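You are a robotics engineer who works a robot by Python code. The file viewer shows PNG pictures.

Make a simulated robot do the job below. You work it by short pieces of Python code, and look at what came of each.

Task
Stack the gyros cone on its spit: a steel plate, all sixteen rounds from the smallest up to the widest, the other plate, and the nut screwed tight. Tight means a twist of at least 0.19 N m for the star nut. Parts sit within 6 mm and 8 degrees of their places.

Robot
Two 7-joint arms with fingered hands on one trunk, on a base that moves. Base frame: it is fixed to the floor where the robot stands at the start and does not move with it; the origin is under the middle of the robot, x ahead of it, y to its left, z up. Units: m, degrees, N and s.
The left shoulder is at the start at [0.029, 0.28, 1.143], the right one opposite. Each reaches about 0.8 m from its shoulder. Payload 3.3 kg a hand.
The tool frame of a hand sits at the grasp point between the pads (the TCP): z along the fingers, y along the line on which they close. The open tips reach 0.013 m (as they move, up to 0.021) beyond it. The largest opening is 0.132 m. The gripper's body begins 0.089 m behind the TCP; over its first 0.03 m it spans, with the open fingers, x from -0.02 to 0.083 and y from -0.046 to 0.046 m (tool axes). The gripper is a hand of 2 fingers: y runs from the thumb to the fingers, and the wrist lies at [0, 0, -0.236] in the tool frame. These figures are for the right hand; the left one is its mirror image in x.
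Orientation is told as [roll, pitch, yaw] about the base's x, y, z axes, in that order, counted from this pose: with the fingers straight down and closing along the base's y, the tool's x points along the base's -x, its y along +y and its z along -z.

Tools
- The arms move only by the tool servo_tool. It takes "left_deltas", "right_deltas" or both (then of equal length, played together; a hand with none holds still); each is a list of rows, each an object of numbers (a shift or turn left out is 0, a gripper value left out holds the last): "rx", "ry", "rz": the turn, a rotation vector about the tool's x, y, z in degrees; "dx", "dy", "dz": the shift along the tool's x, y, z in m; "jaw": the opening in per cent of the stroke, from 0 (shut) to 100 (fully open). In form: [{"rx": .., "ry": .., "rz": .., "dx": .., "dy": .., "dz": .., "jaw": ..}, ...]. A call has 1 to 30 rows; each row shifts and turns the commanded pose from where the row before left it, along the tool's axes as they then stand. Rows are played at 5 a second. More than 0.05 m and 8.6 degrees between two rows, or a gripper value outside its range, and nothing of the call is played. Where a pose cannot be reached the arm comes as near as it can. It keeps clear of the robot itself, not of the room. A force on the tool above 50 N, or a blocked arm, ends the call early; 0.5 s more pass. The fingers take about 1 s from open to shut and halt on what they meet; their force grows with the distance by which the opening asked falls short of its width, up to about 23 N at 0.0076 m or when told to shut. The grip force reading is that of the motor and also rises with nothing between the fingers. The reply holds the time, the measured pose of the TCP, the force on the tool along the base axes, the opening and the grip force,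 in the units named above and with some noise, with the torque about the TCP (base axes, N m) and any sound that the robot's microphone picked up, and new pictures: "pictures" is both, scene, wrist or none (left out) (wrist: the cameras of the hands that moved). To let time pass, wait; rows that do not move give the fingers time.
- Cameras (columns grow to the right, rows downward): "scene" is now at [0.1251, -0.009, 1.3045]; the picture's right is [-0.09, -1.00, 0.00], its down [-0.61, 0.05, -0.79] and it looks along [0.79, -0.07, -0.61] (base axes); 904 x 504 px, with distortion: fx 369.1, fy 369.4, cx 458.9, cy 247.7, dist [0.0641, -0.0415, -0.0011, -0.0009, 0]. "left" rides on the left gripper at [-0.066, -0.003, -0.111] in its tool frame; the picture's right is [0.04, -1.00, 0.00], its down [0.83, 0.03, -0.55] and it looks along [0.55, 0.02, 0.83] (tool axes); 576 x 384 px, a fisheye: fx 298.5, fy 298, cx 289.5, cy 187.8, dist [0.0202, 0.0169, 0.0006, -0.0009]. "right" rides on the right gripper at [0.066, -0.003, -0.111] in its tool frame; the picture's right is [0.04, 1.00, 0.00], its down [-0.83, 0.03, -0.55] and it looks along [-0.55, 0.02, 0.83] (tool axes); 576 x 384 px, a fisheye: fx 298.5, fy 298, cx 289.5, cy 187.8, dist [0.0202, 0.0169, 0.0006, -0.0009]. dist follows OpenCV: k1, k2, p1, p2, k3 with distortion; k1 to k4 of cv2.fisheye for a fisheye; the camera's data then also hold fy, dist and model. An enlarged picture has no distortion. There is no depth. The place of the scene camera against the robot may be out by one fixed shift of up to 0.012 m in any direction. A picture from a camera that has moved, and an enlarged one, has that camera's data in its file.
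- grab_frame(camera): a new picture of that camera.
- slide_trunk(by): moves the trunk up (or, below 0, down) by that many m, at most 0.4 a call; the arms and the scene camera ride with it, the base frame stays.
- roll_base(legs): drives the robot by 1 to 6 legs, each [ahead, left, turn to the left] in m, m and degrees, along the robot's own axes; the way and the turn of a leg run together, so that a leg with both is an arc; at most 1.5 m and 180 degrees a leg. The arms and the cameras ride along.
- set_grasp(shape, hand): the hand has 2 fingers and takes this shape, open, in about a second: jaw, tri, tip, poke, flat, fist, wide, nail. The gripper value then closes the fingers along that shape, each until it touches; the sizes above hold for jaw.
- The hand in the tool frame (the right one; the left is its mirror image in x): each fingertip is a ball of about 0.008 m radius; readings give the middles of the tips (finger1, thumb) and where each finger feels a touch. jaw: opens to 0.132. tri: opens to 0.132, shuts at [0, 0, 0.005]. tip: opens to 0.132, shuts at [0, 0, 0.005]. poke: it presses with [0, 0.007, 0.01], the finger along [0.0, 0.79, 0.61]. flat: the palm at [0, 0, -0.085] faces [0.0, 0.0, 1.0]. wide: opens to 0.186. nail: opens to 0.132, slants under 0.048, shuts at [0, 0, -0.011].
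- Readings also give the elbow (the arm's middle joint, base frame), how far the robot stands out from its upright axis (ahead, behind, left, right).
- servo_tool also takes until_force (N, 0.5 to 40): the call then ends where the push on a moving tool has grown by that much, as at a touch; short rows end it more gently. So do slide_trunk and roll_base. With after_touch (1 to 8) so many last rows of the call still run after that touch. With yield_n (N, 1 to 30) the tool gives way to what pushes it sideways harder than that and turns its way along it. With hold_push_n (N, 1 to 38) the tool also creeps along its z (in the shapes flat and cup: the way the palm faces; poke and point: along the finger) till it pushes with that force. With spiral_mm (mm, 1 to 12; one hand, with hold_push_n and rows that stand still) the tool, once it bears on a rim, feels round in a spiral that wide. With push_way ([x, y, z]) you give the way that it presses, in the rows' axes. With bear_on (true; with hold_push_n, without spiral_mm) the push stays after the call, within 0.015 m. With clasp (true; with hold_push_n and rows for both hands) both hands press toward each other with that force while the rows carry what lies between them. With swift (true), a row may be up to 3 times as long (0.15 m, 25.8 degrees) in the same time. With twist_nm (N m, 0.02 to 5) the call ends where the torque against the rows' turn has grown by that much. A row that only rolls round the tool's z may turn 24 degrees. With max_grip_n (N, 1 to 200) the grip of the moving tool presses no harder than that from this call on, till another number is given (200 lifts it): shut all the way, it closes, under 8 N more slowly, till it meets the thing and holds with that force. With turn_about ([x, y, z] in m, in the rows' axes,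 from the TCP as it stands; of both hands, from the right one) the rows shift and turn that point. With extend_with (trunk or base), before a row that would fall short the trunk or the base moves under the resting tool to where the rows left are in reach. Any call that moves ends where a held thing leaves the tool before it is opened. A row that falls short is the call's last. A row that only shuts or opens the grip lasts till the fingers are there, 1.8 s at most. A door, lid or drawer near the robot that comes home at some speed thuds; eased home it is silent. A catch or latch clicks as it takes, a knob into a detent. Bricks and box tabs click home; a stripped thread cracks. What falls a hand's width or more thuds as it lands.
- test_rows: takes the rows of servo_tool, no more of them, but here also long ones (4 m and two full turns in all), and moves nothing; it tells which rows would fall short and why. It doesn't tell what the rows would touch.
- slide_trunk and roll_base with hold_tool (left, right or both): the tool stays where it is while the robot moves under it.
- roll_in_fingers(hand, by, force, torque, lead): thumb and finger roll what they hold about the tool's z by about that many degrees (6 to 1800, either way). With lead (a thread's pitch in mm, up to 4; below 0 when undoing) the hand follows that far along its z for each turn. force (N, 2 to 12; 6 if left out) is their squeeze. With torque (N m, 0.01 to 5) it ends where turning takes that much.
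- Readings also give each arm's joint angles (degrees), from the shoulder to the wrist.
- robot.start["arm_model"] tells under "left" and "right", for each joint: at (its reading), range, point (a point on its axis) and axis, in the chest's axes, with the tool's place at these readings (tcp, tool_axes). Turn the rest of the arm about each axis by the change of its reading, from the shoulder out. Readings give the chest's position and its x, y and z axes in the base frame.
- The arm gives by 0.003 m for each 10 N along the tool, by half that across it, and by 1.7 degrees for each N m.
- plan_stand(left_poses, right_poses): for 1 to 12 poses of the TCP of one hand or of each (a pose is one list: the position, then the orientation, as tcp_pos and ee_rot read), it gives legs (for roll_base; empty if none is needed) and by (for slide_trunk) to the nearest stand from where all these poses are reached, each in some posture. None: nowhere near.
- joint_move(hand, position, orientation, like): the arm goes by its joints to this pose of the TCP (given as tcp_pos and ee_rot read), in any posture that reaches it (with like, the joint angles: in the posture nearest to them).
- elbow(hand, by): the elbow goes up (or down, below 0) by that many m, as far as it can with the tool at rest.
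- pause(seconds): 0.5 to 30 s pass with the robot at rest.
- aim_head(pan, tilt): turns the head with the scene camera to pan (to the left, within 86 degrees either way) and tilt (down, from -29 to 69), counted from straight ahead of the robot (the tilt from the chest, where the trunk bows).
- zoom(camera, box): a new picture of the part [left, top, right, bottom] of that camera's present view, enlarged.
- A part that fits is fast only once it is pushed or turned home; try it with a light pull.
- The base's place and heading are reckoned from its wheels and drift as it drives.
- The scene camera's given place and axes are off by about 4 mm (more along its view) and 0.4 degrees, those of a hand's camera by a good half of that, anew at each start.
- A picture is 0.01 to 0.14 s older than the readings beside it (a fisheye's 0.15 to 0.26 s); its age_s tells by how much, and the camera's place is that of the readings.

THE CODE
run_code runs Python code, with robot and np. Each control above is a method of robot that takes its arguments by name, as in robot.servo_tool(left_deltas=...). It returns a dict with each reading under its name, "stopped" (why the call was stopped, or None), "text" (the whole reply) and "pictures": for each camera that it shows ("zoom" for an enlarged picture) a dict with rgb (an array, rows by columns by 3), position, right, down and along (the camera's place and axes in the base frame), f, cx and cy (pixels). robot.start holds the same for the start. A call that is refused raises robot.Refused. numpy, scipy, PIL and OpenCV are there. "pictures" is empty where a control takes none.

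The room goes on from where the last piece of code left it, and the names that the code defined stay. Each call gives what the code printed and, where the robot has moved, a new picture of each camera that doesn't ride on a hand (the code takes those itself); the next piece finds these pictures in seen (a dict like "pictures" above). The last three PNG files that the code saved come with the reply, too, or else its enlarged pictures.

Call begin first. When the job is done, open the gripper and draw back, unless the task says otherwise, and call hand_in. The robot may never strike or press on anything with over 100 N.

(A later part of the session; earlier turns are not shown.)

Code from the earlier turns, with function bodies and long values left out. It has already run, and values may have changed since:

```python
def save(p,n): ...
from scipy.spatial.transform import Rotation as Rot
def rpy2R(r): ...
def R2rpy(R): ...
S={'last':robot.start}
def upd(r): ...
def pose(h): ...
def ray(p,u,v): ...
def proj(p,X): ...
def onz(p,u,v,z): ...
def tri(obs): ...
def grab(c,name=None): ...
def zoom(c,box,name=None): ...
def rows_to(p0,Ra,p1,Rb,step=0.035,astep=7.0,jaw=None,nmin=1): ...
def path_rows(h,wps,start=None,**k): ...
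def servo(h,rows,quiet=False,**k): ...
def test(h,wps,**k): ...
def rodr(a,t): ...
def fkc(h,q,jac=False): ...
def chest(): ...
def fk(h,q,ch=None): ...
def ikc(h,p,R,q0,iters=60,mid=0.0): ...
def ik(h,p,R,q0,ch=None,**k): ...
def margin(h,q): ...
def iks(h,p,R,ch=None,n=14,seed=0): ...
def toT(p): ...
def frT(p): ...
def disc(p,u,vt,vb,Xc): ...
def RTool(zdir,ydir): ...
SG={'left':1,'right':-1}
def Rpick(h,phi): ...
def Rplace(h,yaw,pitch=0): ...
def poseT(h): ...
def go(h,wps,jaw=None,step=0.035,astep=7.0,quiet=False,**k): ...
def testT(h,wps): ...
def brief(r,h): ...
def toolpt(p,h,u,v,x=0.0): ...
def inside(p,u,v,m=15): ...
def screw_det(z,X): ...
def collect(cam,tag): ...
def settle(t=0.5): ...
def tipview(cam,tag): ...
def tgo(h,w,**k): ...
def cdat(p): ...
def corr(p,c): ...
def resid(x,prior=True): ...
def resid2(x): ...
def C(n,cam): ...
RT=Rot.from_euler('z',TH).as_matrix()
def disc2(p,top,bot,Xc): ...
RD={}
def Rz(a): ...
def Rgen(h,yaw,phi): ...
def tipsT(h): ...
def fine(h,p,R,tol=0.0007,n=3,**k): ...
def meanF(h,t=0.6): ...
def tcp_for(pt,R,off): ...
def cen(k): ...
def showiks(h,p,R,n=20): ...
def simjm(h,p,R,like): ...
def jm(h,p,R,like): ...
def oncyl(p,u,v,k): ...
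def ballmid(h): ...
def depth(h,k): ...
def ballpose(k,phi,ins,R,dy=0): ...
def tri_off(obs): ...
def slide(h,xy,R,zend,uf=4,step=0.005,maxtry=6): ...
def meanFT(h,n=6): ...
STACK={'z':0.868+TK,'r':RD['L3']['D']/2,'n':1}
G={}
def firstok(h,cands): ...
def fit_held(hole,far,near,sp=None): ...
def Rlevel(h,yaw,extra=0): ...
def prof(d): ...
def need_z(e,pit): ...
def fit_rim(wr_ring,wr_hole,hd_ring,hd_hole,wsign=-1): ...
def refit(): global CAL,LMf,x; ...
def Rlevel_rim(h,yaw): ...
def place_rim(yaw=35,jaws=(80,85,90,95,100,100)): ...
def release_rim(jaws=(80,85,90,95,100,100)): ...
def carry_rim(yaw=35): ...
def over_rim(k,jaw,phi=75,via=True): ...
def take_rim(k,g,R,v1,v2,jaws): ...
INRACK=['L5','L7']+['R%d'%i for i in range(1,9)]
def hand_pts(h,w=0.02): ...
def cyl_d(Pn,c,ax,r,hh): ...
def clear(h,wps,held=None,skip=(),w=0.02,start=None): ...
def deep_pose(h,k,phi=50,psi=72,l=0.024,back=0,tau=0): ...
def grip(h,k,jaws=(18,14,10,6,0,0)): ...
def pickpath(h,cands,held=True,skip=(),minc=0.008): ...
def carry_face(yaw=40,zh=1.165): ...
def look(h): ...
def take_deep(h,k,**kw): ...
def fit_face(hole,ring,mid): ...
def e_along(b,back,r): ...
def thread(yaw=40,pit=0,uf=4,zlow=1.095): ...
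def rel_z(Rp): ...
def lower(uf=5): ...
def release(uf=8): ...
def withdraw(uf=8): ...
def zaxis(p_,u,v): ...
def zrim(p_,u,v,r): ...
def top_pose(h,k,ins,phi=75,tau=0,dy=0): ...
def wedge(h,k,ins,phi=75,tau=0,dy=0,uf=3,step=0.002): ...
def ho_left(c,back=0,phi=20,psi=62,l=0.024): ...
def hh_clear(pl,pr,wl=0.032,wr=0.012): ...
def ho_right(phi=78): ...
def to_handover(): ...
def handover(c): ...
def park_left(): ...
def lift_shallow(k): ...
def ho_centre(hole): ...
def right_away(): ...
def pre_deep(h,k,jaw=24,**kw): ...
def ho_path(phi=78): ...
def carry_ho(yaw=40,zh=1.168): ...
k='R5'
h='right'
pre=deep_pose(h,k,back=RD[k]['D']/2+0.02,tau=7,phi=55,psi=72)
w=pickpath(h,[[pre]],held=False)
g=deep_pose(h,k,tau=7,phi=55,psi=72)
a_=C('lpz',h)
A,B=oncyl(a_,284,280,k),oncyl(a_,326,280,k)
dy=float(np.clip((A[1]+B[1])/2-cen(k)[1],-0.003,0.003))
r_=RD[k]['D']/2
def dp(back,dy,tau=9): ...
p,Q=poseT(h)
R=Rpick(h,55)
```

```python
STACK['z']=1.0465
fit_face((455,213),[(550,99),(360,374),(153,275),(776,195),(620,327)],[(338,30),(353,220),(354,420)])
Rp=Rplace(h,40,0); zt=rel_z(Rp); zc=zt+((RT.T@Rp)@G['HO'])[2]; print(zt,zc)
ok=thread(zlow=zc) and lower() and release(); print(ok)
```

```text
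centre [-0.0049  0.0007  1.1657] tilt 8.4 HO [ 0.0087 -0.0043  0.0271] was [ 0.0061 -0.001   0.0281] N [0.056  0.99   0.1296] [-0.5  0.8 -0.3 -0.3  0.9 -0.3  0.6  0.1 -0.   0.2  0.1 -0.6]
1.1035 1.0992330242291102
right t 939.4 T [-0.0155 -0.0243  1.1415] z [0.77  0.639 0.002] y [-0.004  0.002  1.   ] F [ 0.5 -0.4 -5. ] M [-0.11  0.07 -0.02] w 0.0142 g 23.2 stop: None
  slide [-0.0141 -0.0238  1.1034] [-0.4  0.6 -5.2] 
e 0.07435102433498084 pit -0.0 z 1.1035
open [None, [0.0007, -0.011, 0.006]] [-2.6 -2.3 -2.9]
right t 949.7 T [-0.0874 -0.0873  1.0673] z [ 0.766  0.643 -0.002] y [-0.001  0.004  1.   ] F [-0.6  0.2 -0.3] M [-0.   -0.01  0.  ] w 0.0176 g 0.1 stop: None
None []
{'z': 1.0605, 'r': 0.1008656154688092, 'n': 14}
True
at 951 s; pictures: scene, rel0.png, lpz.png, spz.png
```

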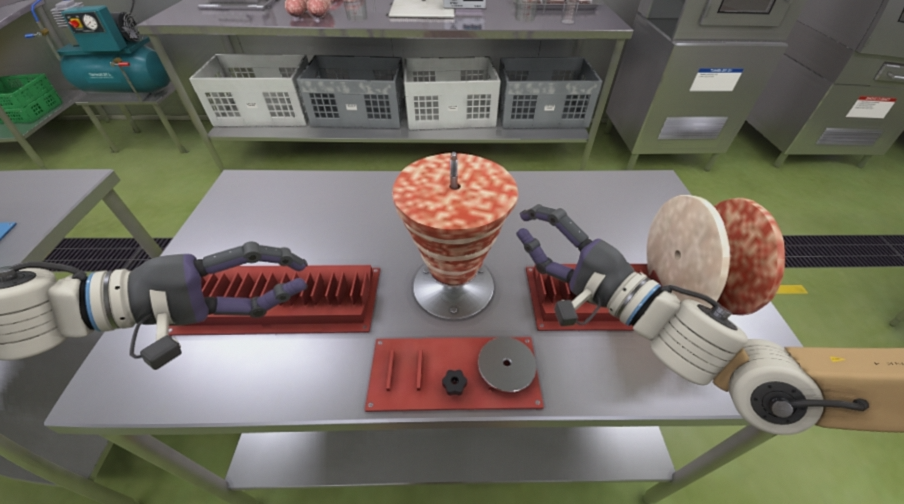

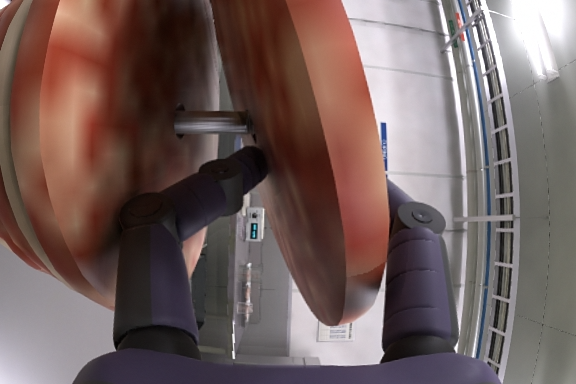

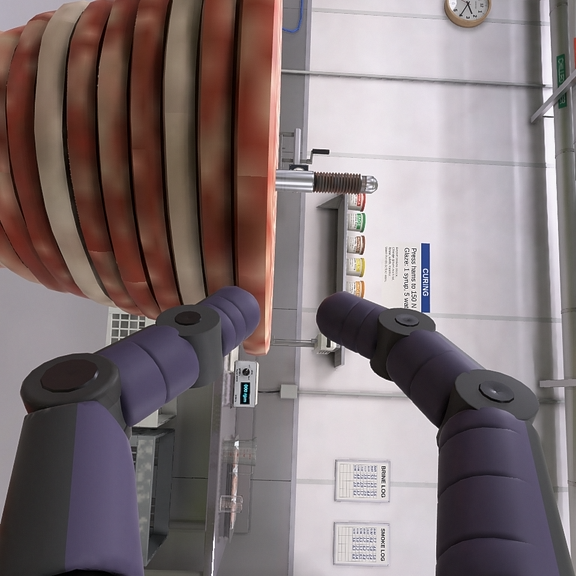

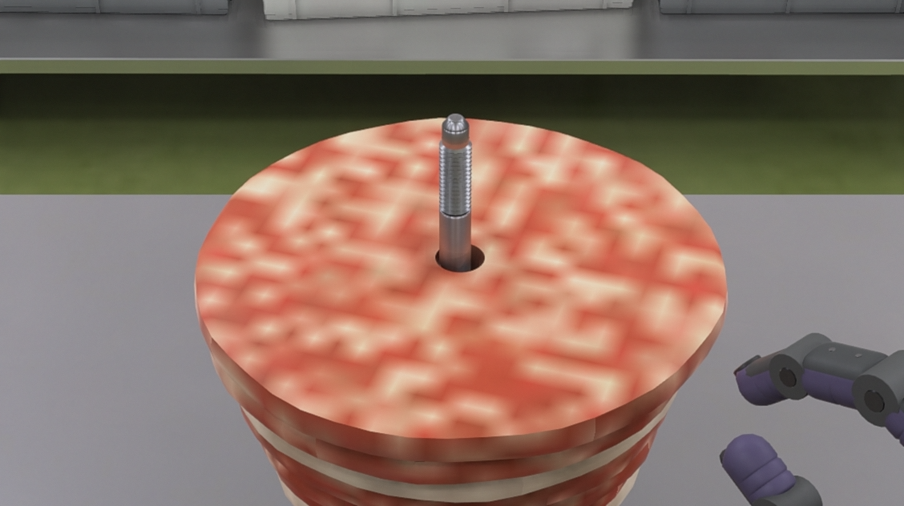

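```python
a_=C('lpz',h); print([zaxis(a_,*px) for px in ((276,180),(378,184))])
p,Q=poseT(h); tgo(h,[(p+[-0.02,-0.04,0.05],None)])
k='R8'; pre=deep_pose(h,k,back=RD[k]['D']/2+0.005,l=0.026)
w=pickpath(h,[[([-0.14,-0.32,1.13],Rgen(h,15,40)),([-0.13,-0.50,1.10],pre[1]),pre]],held=False); print(testT(h,w+[deep_pose(h,k,l=0.026)])[:60])
r=go(h,w,jaw=24)
if r['stopped']: raise RuntimeError
fine(h,*pre); print(S['last'][h+'_joint angles'],tipsT(h)); zoom(h,[150,0,430,280],'rpz')
take_deep(h,k,l=0.026)
```

```text
[array([-0.0005,  0.001 ,  1.0603]), array([-0.0008,  0.0015,  1.1204])]
right t 952.2 T [-0.1249 -0.1417  1.1169] z [ 0.767  0.641 -0.002] y [-0.002  0.005  1.   ] F [ 0.  -0.7 -0.6] M [ 0.   -0.01  0.03] w 0.0187 g 0.1 stop: None
0 [(0.023, 'R8', 2, 'hand0'), (0.056, 'R6', 2, 'hand1'), (0.084, 'stack', 0, 'hand6'), (0.17, 'spit', 0, 'hand6')] 
every row is in reach
right fingertips at the last pose, as 
right t 957.5 T [-0.1121 -0.504   1.0316] z [ 0.643  0.007 -0.766] y [-0.004  1.     0.005] F [-0.1  0.6 -0.7] M [-0.04 -0.01  0.  ] w 0.0325 g 0.0 stop: None
right t 959.5 T [-0.112  -0.5059  1.0341] z [ 0.644  0.006 -0.765] y [-0.005  1.     0.004] F [0.4 0.3 0.3] M [ 0.   -0.01 -0.04] w 0.0325 g 0.0 stop: None
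[108.0, 79.5, -109.7, 98.6, -48.2, -8.9, 15.3] [[-0.1089 -0.482   1.0301]
 [-0.1091 -0.5304  1.0309]]
right t 964.9 T [-0.0417 -0.5095  0.9496] z [ 0.643 -0.005 -0.766] y [ 0.004  1.    -0.004] F [-1.  -0.1 -0.2] M [-0.01 -0.04 -0.03] w 0.0325 g 0.1 stop: None
right t 966.6 T [-0.0412 -0.5065  0.9508] z [ 0.648  0.009 -0.762] y [-0.005  1.     0.007] F [-0.8  0.6  0.1] M [-0.   -0.03 -0.01] w 0.0325 g 0.0 stop: None
right t 968.4 T [-0.041  -0.5064  0.9504] z [ 0.648  0.009 -0.762] y [-0.005  1.     0.007] F [0.9 0.9 0.2] M [ 0.03  0.01 -0.02] w 0.0156 g 23.2 stop: None
depth 0.077 [[0.0002, 0.0061, 0.0032], [-0.0001, -0.0069, 0.0025]]
HO [ 0.0106 -0.0009  0.0291] N [0.0003 1.     0.0085]
right t 971.3 T [-0.0409 -0.5078  1.0091] z [ 0.647  0.007 -0.763] y [-0.004  1.     0.005] F [-0.4 -0.1 -4.4] M [ 0.02  0.05 -0.02] w 0.0154 g 22.6 stop: None
[-0.0367 -0.193  -5.09  ] [[-0.0002, 0.0058, 0.0027], [0.0001, -0.0069, 0.0031]]
at 972 s; pictures: scene, rpz.png
```

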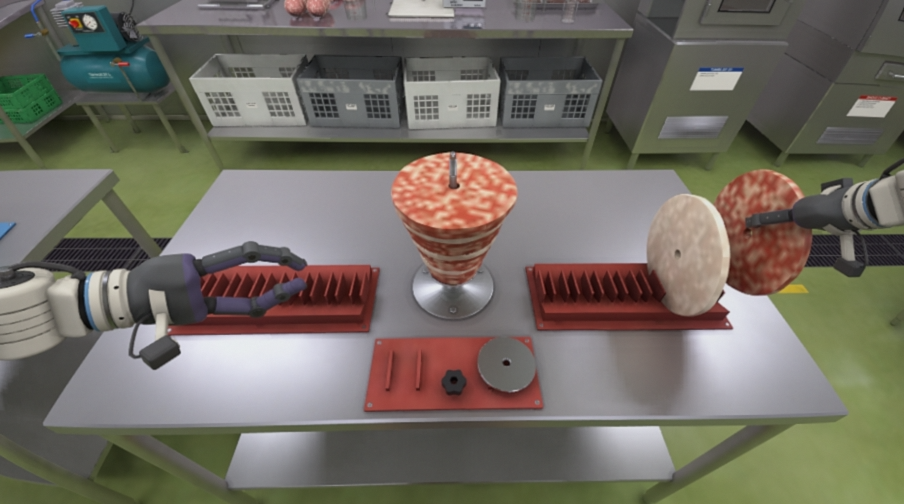

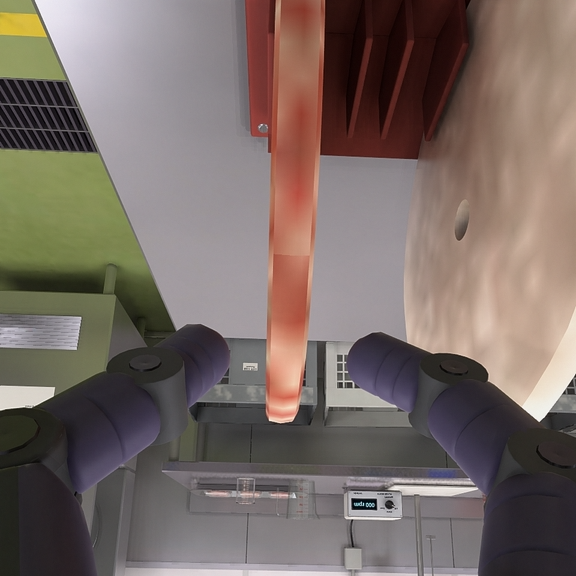

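```python
def carry_high(yaw=40,zh=1.172,minc=0.02):
    h=G['h'];s=SG[h]; p1,Q1=poseT(h); Rp=Rplace(h,yaw); T=lambda c,R:(tcp_for(c,R,G['HO']),R); c0=p1+Q1@G['HO']; cands=[]
    for zc,xc in ((1.15,-0.05),(1.17,-0.05),(1.13,-0.06),(1.11,-0.06),(1.17,-0.08)):
        cands.append([T([xc,c0[1],zc],RT@Q1),T([xc-0.01,s*0.27,max(zc,1.16)],Rplace(h,48)),T([-0.06,s*0.14,zh],Rp),T([0,0,zh],Rp)])
    w=pickpath(h,cands,minc=minc); r=go(h,w,step=0.015,astep=3.5)
    if r['stopped']: raise RuntimeError(r['stopped'])
    print(meanF(h),S['last'].get(h+'_touch'),S['last'][h+'_joint angles']); look(h)
carry_high()
```

```text
0 [(0.013, 'R6', 1, 'disc'), (0.031, 'spit', 3, 'hand7'), (0.057, 'stack', 3, 'hand9'), (0.073, 'table', 0, 'disc')] 
1 [(0.03, 'R6', 1, 'disc'), (0.031, 'spit', 3, 'hand7'), (0.057, 'stack', 3, 'hand9'), (0.073, 'table', 0, 'disc')] 
right t 985.2 T [-0.0124 -0.0239  1.171 ] z [ 0.767  0.641 -0.007] y [0.005 0.004 1.   ] F [ 0.3 -0.  -5.3] M [-0.17  0.07 -0.03] w 0.0135 g 23.3 stop: None
[ 0.0027  0.0985 -4.8   ] [[-0.0013, 0.0058, 0.0026], [0.0004, -0.0079, 0.0043]] [73.8, 33.5, -88.0, 100.1, 11.6, -24.0, 73.4]
at 986 s; pictures: scene, lp.png, lpz.png, spz.png
```

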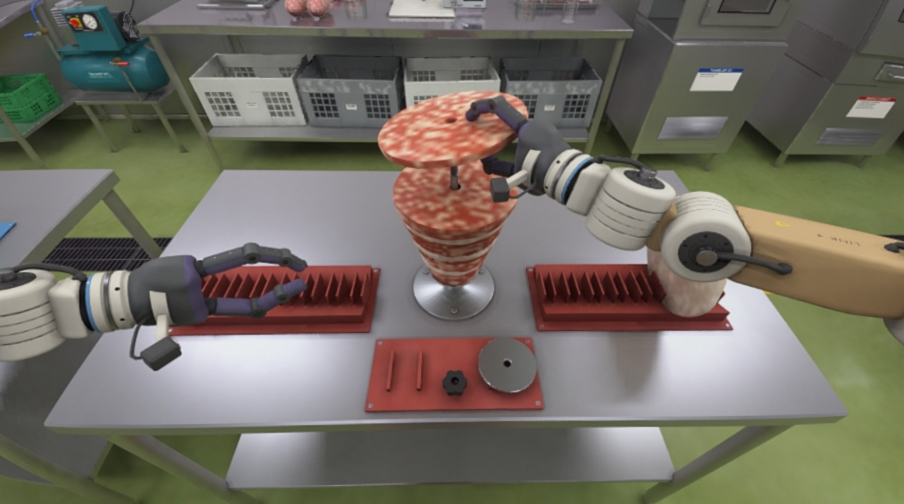

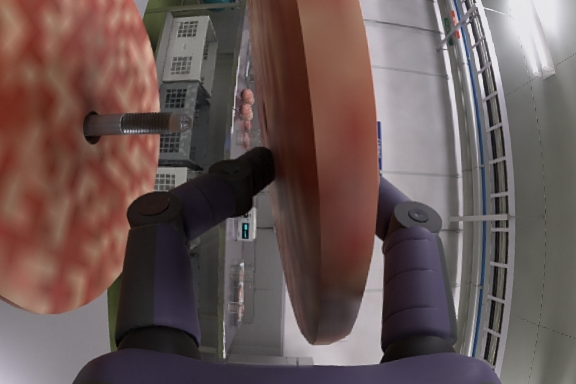

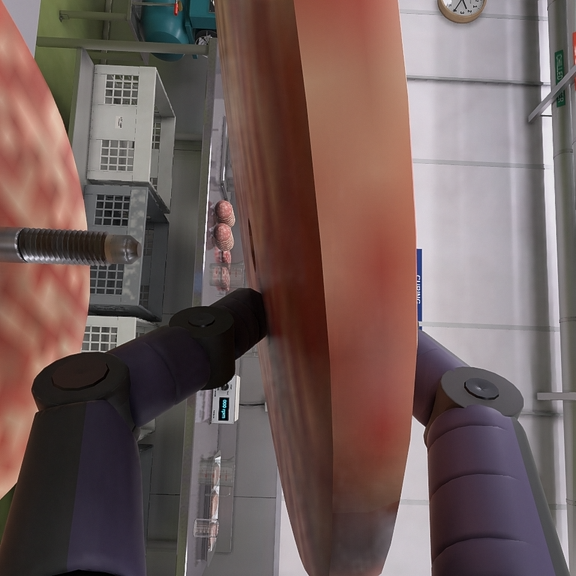

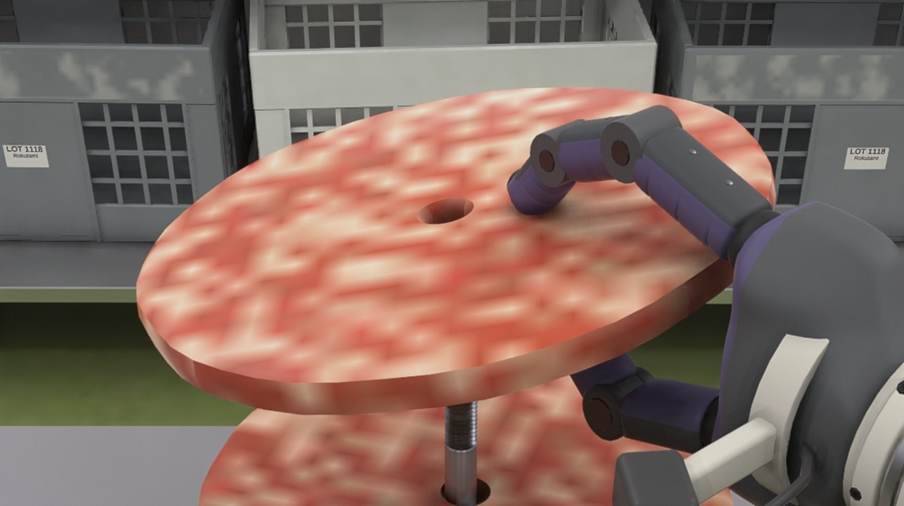

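```python
fit_face((446,211),[(570,87),(330,382),(137,295),(774,180),(620,318)],[(349,30),(368,220),(372,420)])
def Rroll(h,yaw,pit,roll): return Rplace(h,yaw,pit)@Rot.from_euler('z',roll,degrees=True).as_matrix()
roll=float(np.degrees(np.arctan2(G['N'][0],G['N'][1]))); Rp=Rroll(h,40,0,roll); print('roll',roll,(RT.T@Rp)@G['N'])
G['Rp']=Rp; fine(h,tcp_for([0,0,1.139],Rp,G['HO']),Rp)
t=tcp_for([0,0,1.1],Rp,G['HO']); xy,ok=slide(h,t[:2],Rp,STACK['z']+0.0535,uf=4,step=0.002,maxtry=2); G['xy']=xy
p,Q=poseT(h); print(ok,'centre',p+Q@G['HO'],S['last'].get(h+'_touch'))
grab(h,'lp'); zoom('scene',[392,110,512,200],'spz')
```

```text
centre [-0.0005  0.0034  1.1658] tilt 10.9 HO [ 0.0132 -0.0055  0.0275] was [ 0.0106 -0.0009  0.0291] N [0.0938 0.9832 0.1567] [-0.4  0.7 -0.2 -0.2  0.8 -0.1  0.4 -0.   0.   0.3 -0.  -0.6]
roll 5.4470567641895355 [0.1201 0.1007 0.9876]
right t 987.5 T [-0.0108 -0.0288  1.1431] z [ 0.766  0.643 -0.002] y [ 0.063 -0.072  0.995] F [ 0.4  0.1 -5.2] M [-0.17  0.05  0.  ] w 0.0135 g 23.2 stop: None
  slide [-0.0133 -0.0301  1.1152] [-0.8 -0.6 -2.4] 
True centre [-0.001 -0.002  1.111] [[-0.0002, 0.0068, 0.003], [0.0011, -0.0082, 0.0037]]
at 991 s; pictures: scene, lp.png, spz.png
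```

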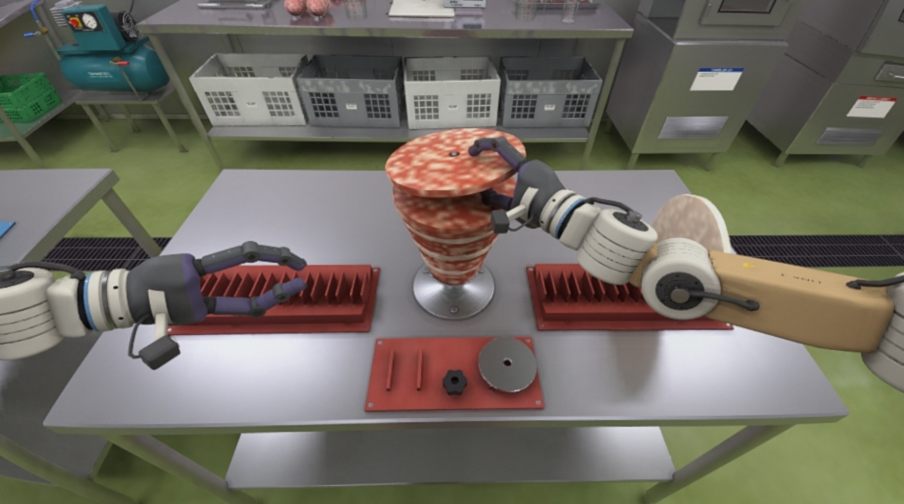

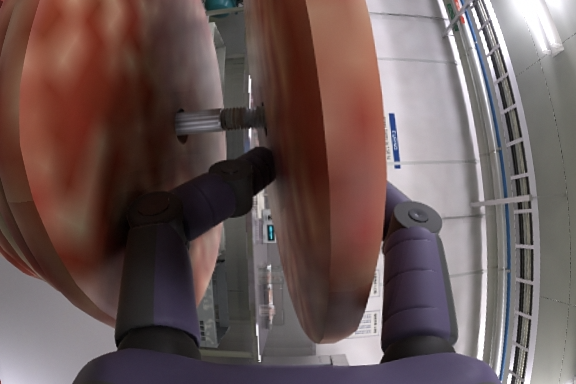

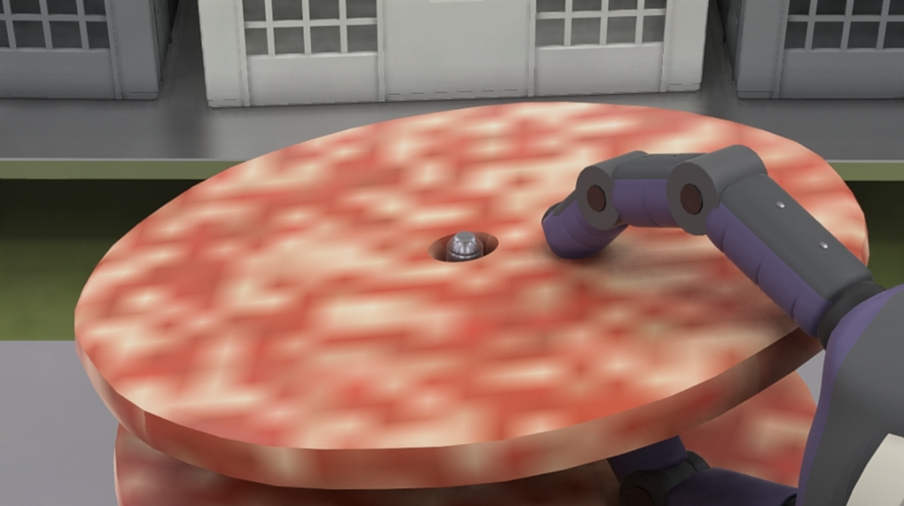

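```python
print(meanF(h))
Rp=Rroll(h,40,8,roll); G['Rp']=Rp; zt=rel_z(Rp); t=tcp_for([-0.0012,-0.001,1.1],Rp,G['HO']); print(zt,t)
r=go(h,[(np.r_[t[:2],zt],Rp)],step=0.001,astep=0.8,until_force=5); print(meanF(h),S['last'].get(h+'_touch')); p,Q=poseT(h); print('centre',p+Q@G['HO'])
grab(h,'lp'); zoom('scene',[392,110,512,200],'spz')
```

```text
[ 0.8492  0.0379 -1.97  ]
1.1115052616186607 [-0.0128 -0.0285  1.108 ]
right t 994.1 T [-0.0131 -0.0284  1.11  ] z [ 0.759  0.637 -0.133] y [0.162 0.014 0.987] F [ 0.1  0.3 -4.8] M [-0.09  0.06 -0.01] w 0.0133 g 23.0 stop: None
[ 0.1101 -0.3961 -4.96  ] [[-0.0001, 0.0065, 0.0019], [0.0009, -0.0074, 0.0042]]
centre [-0.0015 -0.0007  1.1023]
at 995 s; pictures: scene, lp.png, spz.png
```

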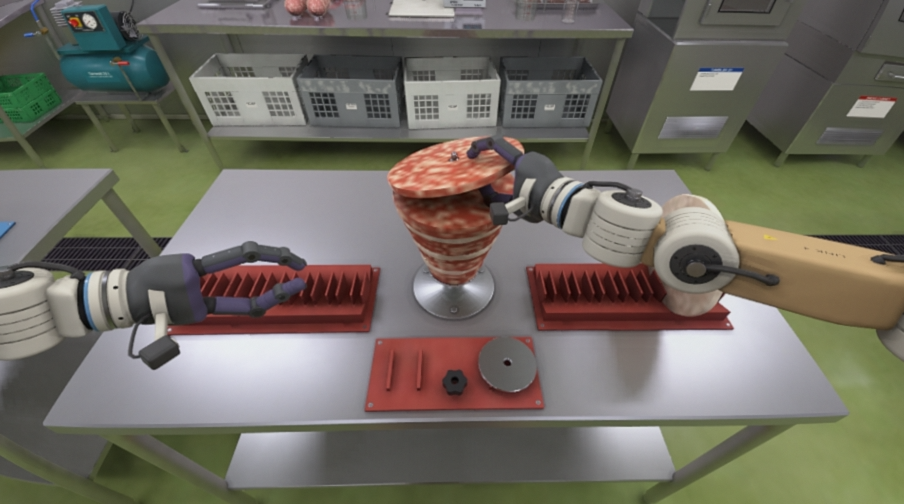

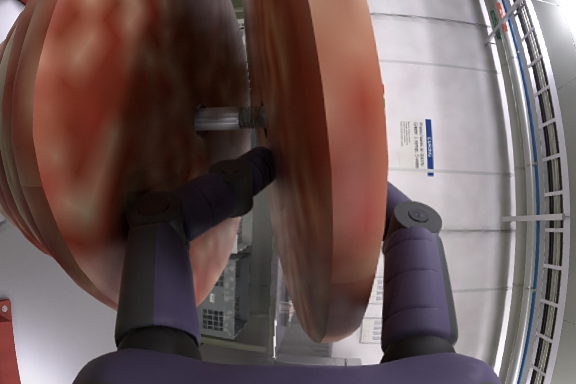

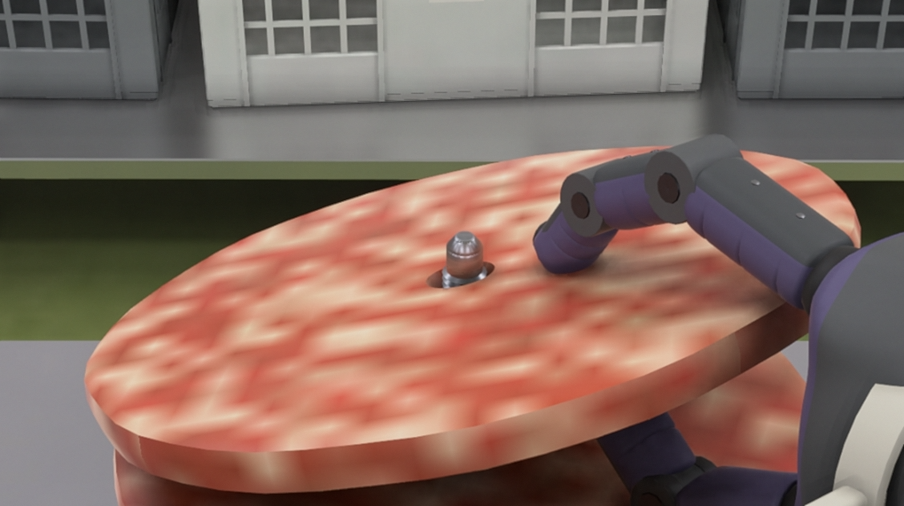

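```python
ok=release(); print(ok)
```

```text
open [None, [-0.0011, -0.0568, -0.0405]] [-0.5 -1.7  0.3]
right t 1001.6 T [-0.0864 -0.0905  1.0818] z [ 0.759  0.637 -0.135] y [0.162 0.016 0.987] F [-0.7  0.4  0.6] M [-0.    0.02 -0.01] w 0.0178 g 0.0 stop: None
None []
{'z': 1.0745, 'r': 0.10486952329207017, 'n': 15}
True
at 1003 s; pictures: scene, rel0.png, lpz.png, spz.png
```

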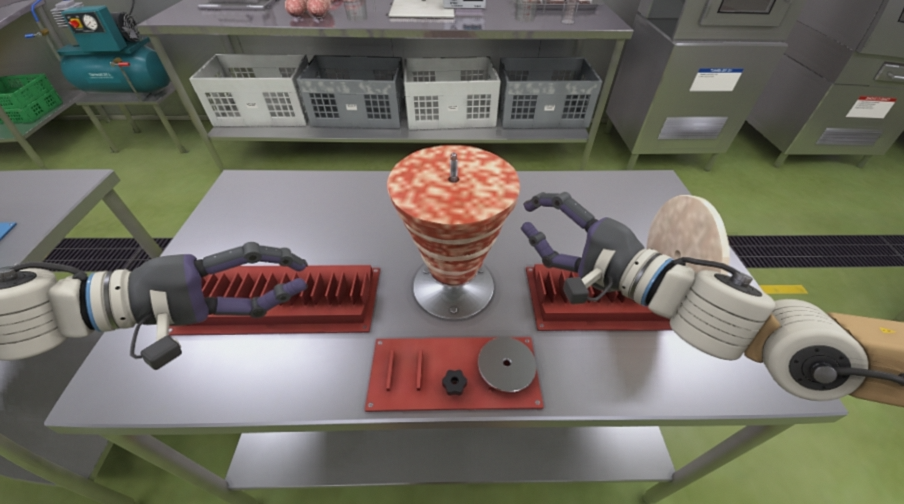

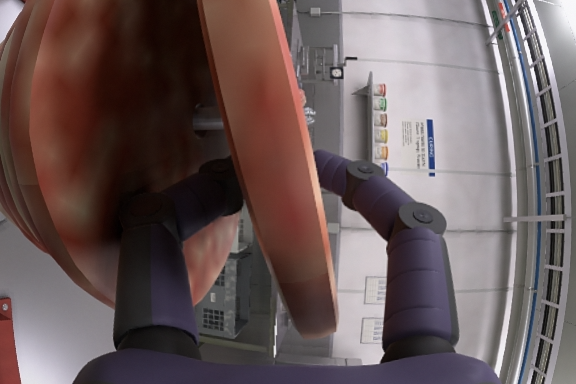

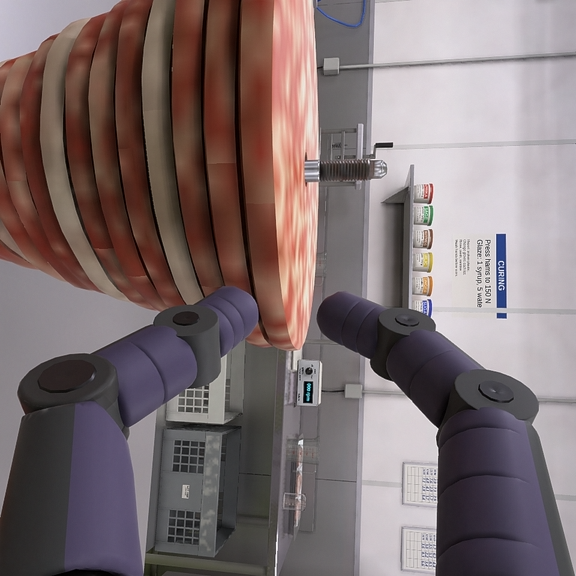

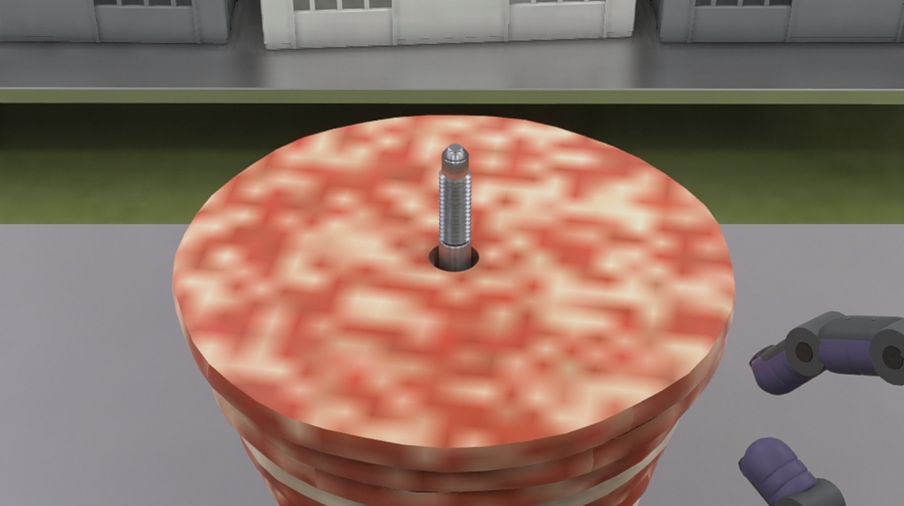

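```python
a_=C('lpz',h); print([zaxis(a_,*px) for px in ((306,170),(387,168))])
p,Q=poseT(h); tgo(h,[(p+[-0.02,-0.04,0.04],None)])
k='R6'; kw=dict(l=0.027,psi=65,phi=52); pre=deep_pose(h,k,back=RD[k]['D']/2+0.005,**kw)
w=pickpath(h,[[([-0.14,-0.30,1.13],Rgen(h,15,40)),([-0.135,-0.41,1.10],pre[1]),pre]],held=False); print(testT(h,w+[deep_pose(h,k,**kw)])[:60])
r=go(h,w,jaw=24)
if r['stopped']: raise RuntimeError
fine(h,*pre); print(S['last'][h+'_joint angles'],tipsT(h)); zoom(h,[150,0,430,280],'rpz')
take_deep(h,k,**kw); carry_high()
```

```text
[array([-0.0005,  0.0009,  1.0729]), array([-0.0005,  0.0009,  1.119 ])]
right t 1004.2 T [-0.1256 -0.1471  1.1204] z [ 0.76   0.635 -0.135] y [0.162 0.016 0.987] F [ 0.  -0.2 -0.8] M [-0.01 -0.02 -0.01] w 0.0191 g 0.0 stop: None
0 [(0.025, 'R6', 2, 'hand0'), (0.082, 'stack', 0, 'hand6'), (0.173, 'spit', 0, 'hand0'), (0.232, 'table', 2, 'hand0')] 
every row is in reach
right fingertips at the last pose, as 
right t 1009.1 T [-0.114  -0.4121  1.0464] z [ 0.616  0.005 -0.788] y [-0.006  1.     0.001] F [-0.2  0.2  0.5] M [ 0.01 -0.   -0.01] w 0.0323 g 0.1 stop: None
right t 1011.0 T [-0.1145 -0.4137  1.0444] z [ 0.616 -0.005 -0.788] y [ 0.001  1.    -0.006] F [0.  0.3 0.2] M [-0.02 -0.    0.  ] w 0.0323 g 0.2 stop: None
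[100.2, 70.8, -94.5, 111.2, -63.0, -19.3, 35.0] [[-0.111  -0.3902  1.0396]
 [-0.1113 -0.4377  1.0405]]
right t 1016.2 T [-0.0431 -0.4155  0.9545] z [ 0.614  0.003 -0.789] y [0.001 1.    0.004] F [-0.1 -0.3  0.5] M [ 0.03 -0.    0.  ] w 0.0323 g 0.0 stop: None
right t 1017.8 T [-0.0445 -0.4147  0.9529] z [ 0.613  0.008 -0.79 ] y [-0.009  1.     0.003] F [ 0.4 -0.5  0.1] M [-0.02  0.02 -0.02] w 0.0323 g 0.0 stop: None
right t 1019.6 T [-0.0448 -0.4147  0.953 ] z [ 0.613  0.006 -0.79 ] y [-0.007  1.     0.003] F [-0.2 -0.4 -0.4] M [ 0.   -0.01 -0.03] w 0.0173 g 22.9 stop: None
depth 0.0808 [[-0.0006, 0.0053, 0.0027], [-0.0002, -0.0082, 0.0029]]
HO [ 0.0053 -0.0016  0.0306] N [-0.0039  1.      0.0065]
right t 1022.5 T [-0.0441 -0.4154  1.0152] z [ 0.611  0.006 -0.791] y [-0.007  1.     0.003] F [-0.4 -0.  -4.3] M [0.   0.08 0.02] w 0.0173 g 23.4 stop: None
[-0.4262 -0.1733 -4.45  ] [[0.0003, 0.0046, 0.0031], [0.0008, -0.0084, 0.0025]]
0 [(0.032, 'spit', 3, 'hand7'), (0.044, 'stack', 3, 'hand9'), (0.077, 'table', 0, 'disc')] 
right t 1035.5 T [-0.021  -0.0223  1.1724] z [0.765 0.644 0.002] y [-0.004  0.002  1.   ] F [-0.2 -1.  -4.5] M [-0.17  0.04  0.  ] w 0.0162 g 22.9 stop: None
[-0.3647 -0.114  -4.91  ] [[0.0008, 0.0064, 0.0015], [0.0004, -0.0095, 0.004]] [71.3, 33.5, -84.8, 101.8, 10.7, -24.9, 70.9]
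at 1036 s; pictures: scene, lp.png, lpz.png, spz.png
```

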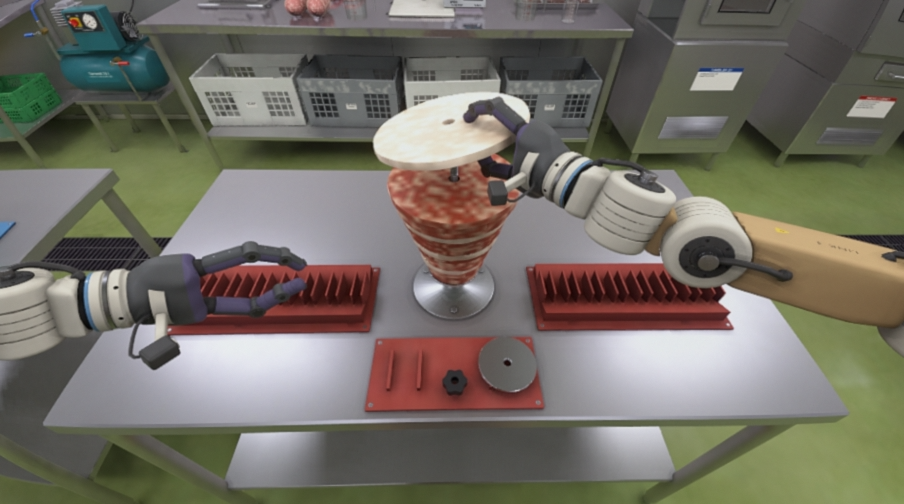

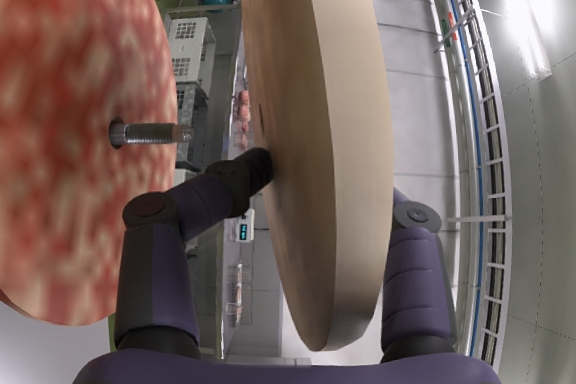

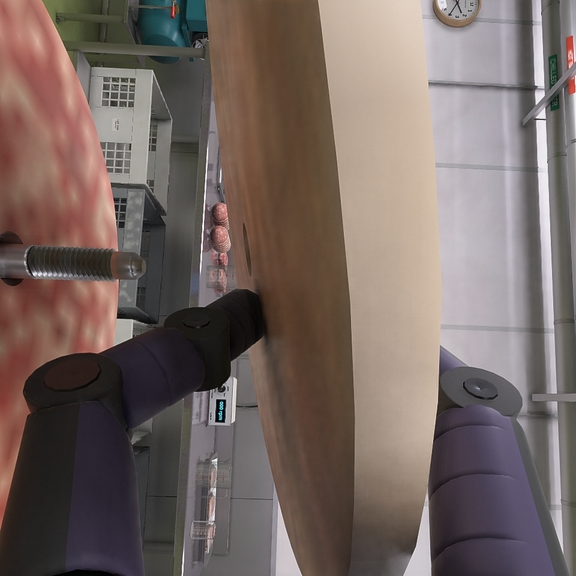

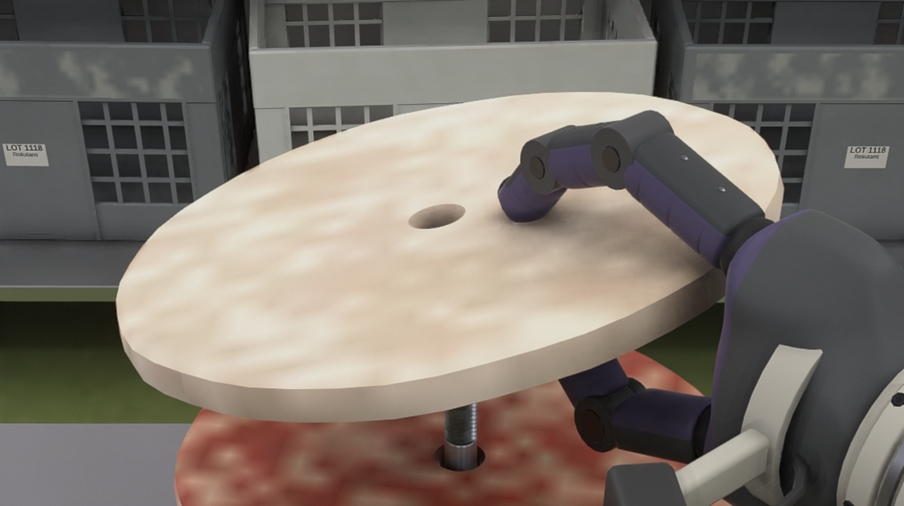

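```python
STACK['z']=1.0745
fit_face((437,216),[(580,92),(310,389),(117,305),(781,185),(610,323)],[(372,30),(393,220),(393,420)])
roll=float(np.degrees(np.arctan2(G['N'][0],G['N'][1]))); Rp=Rroll(h,40,4,roll); n=(RT.T@Rp)@G['N']; print('roll',roll,'tilt',np.degrees(np.arccos(n[2])))
G['Rp']=Rp; fine(h,tcp_for([-0.0005,-0.0005,1.139],Rp,G['HO']),Rp)
grab(h,'lp'); zoom(h,[130,0,450,320],'lpz'); zoom('scene',[352,70,552,190],'spz')
```

```text
centre [-0.0046  0.0062  1.164 ] tilt 11.9 HO [ 0.0121 -0.0081  0.0303] was [ 0.0053 -0.0016  0.0306] N [0.0827 0.9783 0.1899] [-0.4  0.6 -0.2 -0.5  0.7 -0.4  0.6 -0.1 -0.4  0.4  0.  -0.1]
roll 4.834798142979073 tilt 14.94561230030841
right t 1038.7 T [-0.0148 -0.029   1.1475] z [ 0.767  0.638 -0.071] y [ 0.11  -0.022  0.994] F [-0.  -0.5 -4.3] M [-0.13  0.07 -0.01] w 0.0162 g 23.9 stop: None
at 1039 s; pictures: scene, lp.png, lpz.png, spz.png
```

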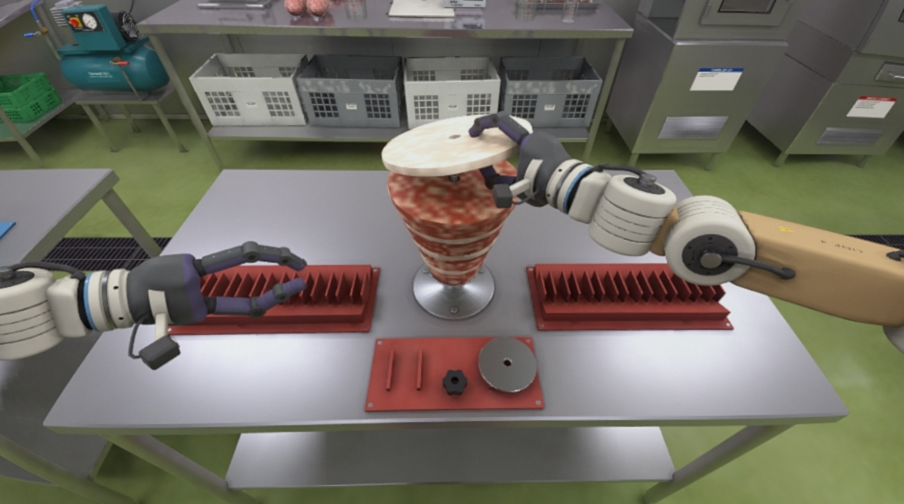

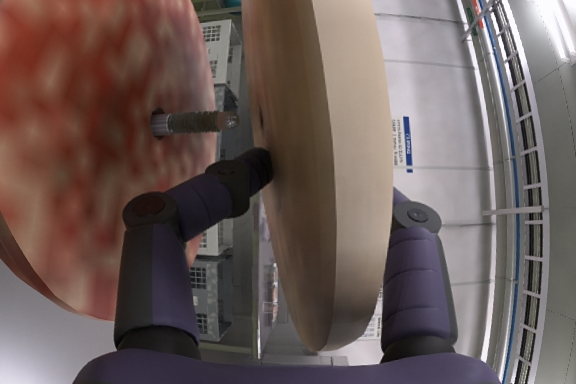

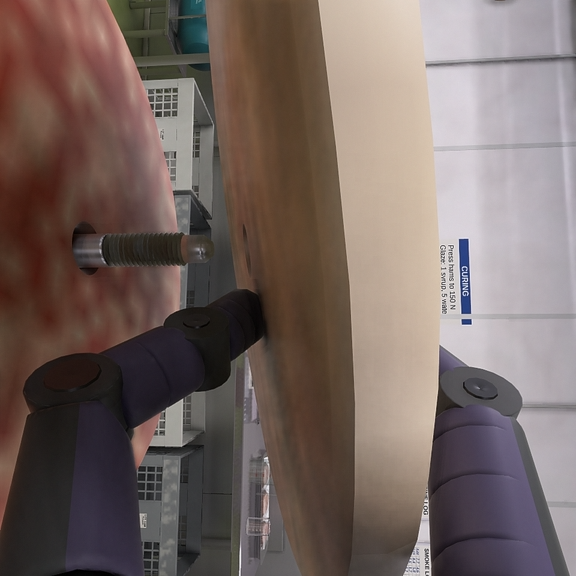

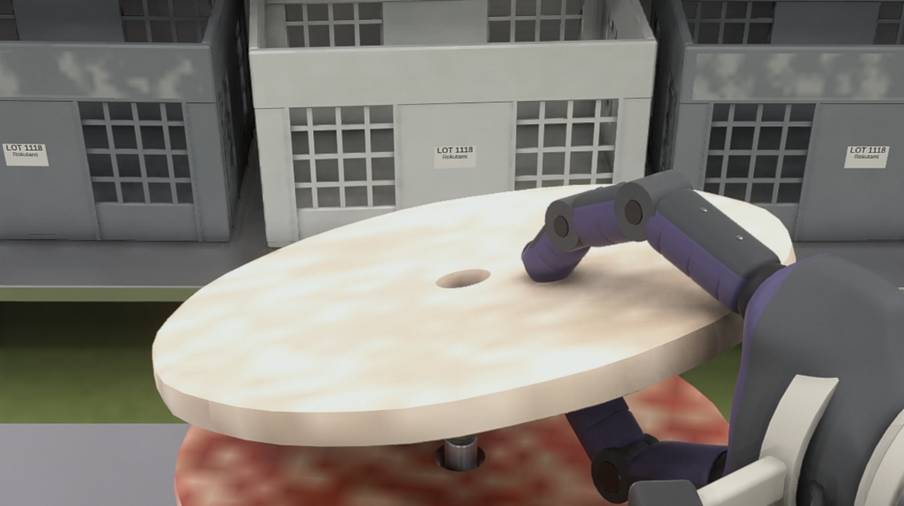

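```python
t=tcp_for([-0.0005,0.0005,1.1],Rp,G['HO']); r=go(h,[(np.r_[t[:2],1.142],Rp),(np.r_[t[:2],1.1265],Rp)],step=0.0012,until_force=4); print(meanF(h),S['last'].get(h+'_touch')); p,Q=poseT(h); print('centre',p+Q@G['HO'])
zoom('scene',[392,110,512,200],'spz0')
if not r['stopped']:
    b0=ballmid(h); Rp=Rroll(h,40,15,roll); G['Rp']=Rp; b1=np.r_[b0[:2],1.1165]; t=tcp_for(b1,Rp,G['B'])
    r=go(h,[(t,Rp)],step=0.0008,astep=0.7,until_force=6); print(meanF(h),S['last'].get(h+'_touch'),ballmid(h))
    grab(h,'lp'); zoom('scene',[392,110,512,200],'spz')
```

```text
right t 1042.7 T [-0.0138 -0.0298  1.1275] z [ 0.762  0.644 -0.07 ] y [ 0.105 -0.017  0.994] F [-0.3 -0.2 -3.1] M [-0.16  0.13  0.05] w 0.0162 g 23.3 stop: None
[ 0.0925  0.0777 -3.12  ] [[0.0001, 0.0063, 0.0021], [0.0006, -0.0091, 0.0031]]
centre [ 0.0006 -0.0009  1.118 ]
right t 1047.0 T [-0.0141 -0.0292  1.1195] z [ 0.741  0.622 -0.254] y [0.252 0.094 0.963] F [-0.3  0.1 -3.9] M [-0.04 -0.01  0.01] w 0.0167 g 23.1 stop: None
[ 0.0638  0.1801 -3.38  ] [[0.001, 0.0036, 0.0016], [-0.0003, -0.0093, 0.0032]] [-0.0135 -0.0279  1.1157]
at 1048 s; pictures: scene, spz0.png, lp.png, spz.png
```

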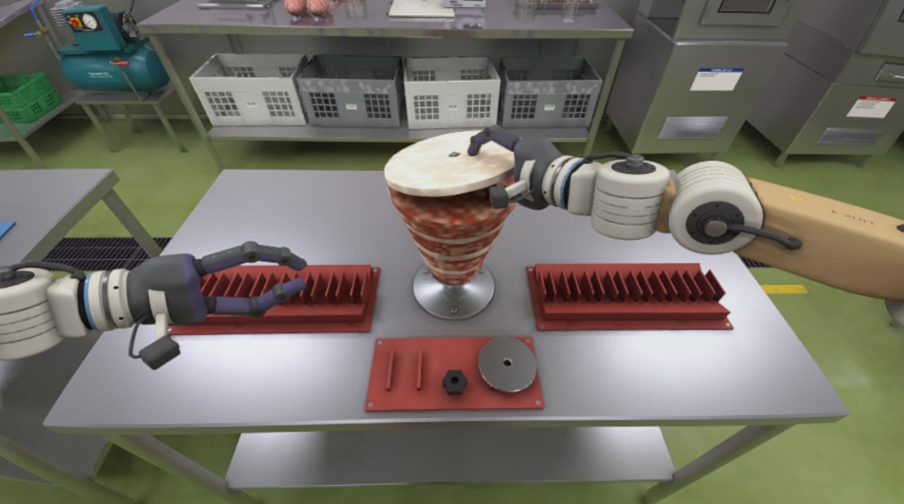

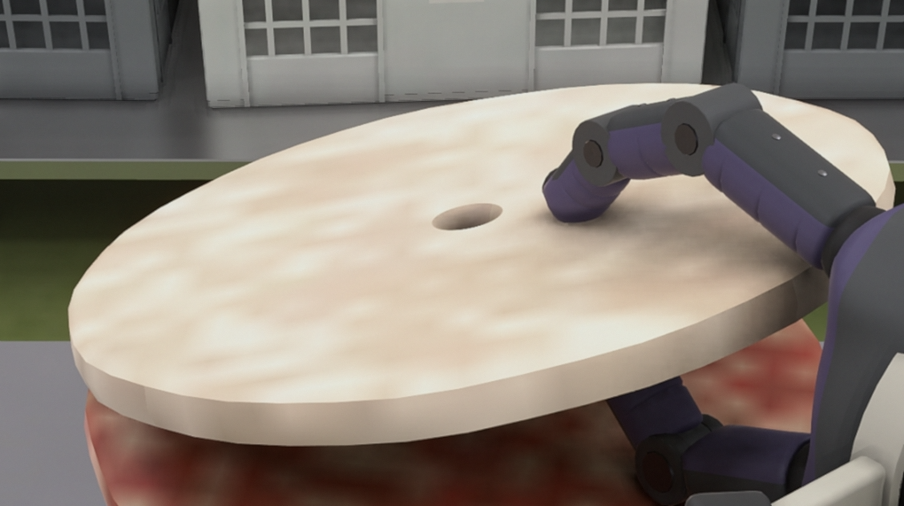

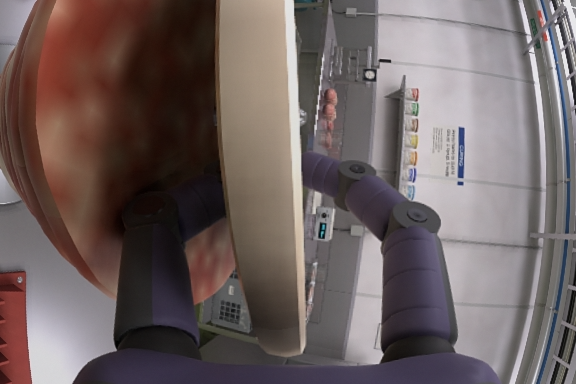

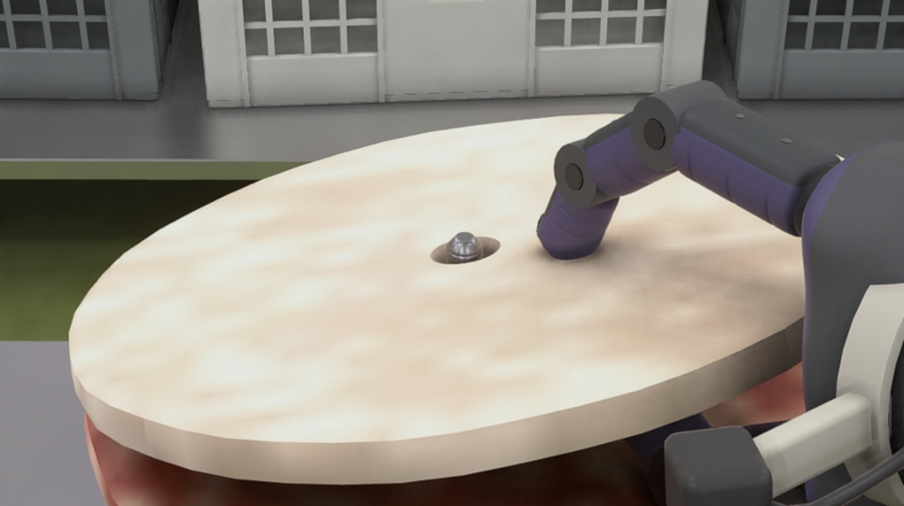

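```python
b0=ballmid(h); Rp=Rroll(h,40,20,roll); G['Rp']=Rp; G['pit']=20; t=tcp_for(np.r_[b0[:2],1.1148],Rp,G['B'])
r=go(h,[(t,Rp)],step=0.0008,astep=0.8,until_force=6); print(S['last'].get(h+'_touch'),ballmid(h))
r=servo(h,[{'jaw':7},{'jaw':10},{'jaw':12},{'jaw':14},{'jaw':14}]); print(r.get(h+'_touch'),ballmid(h),meanF(h))
grab(h,'lp'); zoom('scene',[392,110,512,200],'spz')
```

```text
right t 1049.5 T [-0.0138 -0.0288  1.1163] z [ 0.723  0.603 -0.336] y [0.312 0.149 0.938] F [ 1.5  2.2 -3.6] M [ 0.01 -0.08  0.  ] w 0.0161 g 23.2 stop: None
[[0.0, 0.0026, 0.0016], [-0.0001, -0.0101, 0.0022]] [-0.0124 -0.0279  1.112 ]
right t 1051.0 T [-0.0147 -0.0301  1.1154] z [ 0.721  0.604 -0.339] y [0.314 0.152 0.937] F [ 1.1  0.2 -3.9] M [ 0.03  0.01 -0.01] w 0.0187 g 0.2 stop: None
[None, [0.0007, -0.0131, 0.0043]] [-0.0139 -0.029   1.1093] [ 0.7089  0.8583 -3.88  ]
at 1052 s; pictures: scene, lp.png, spz.png
```

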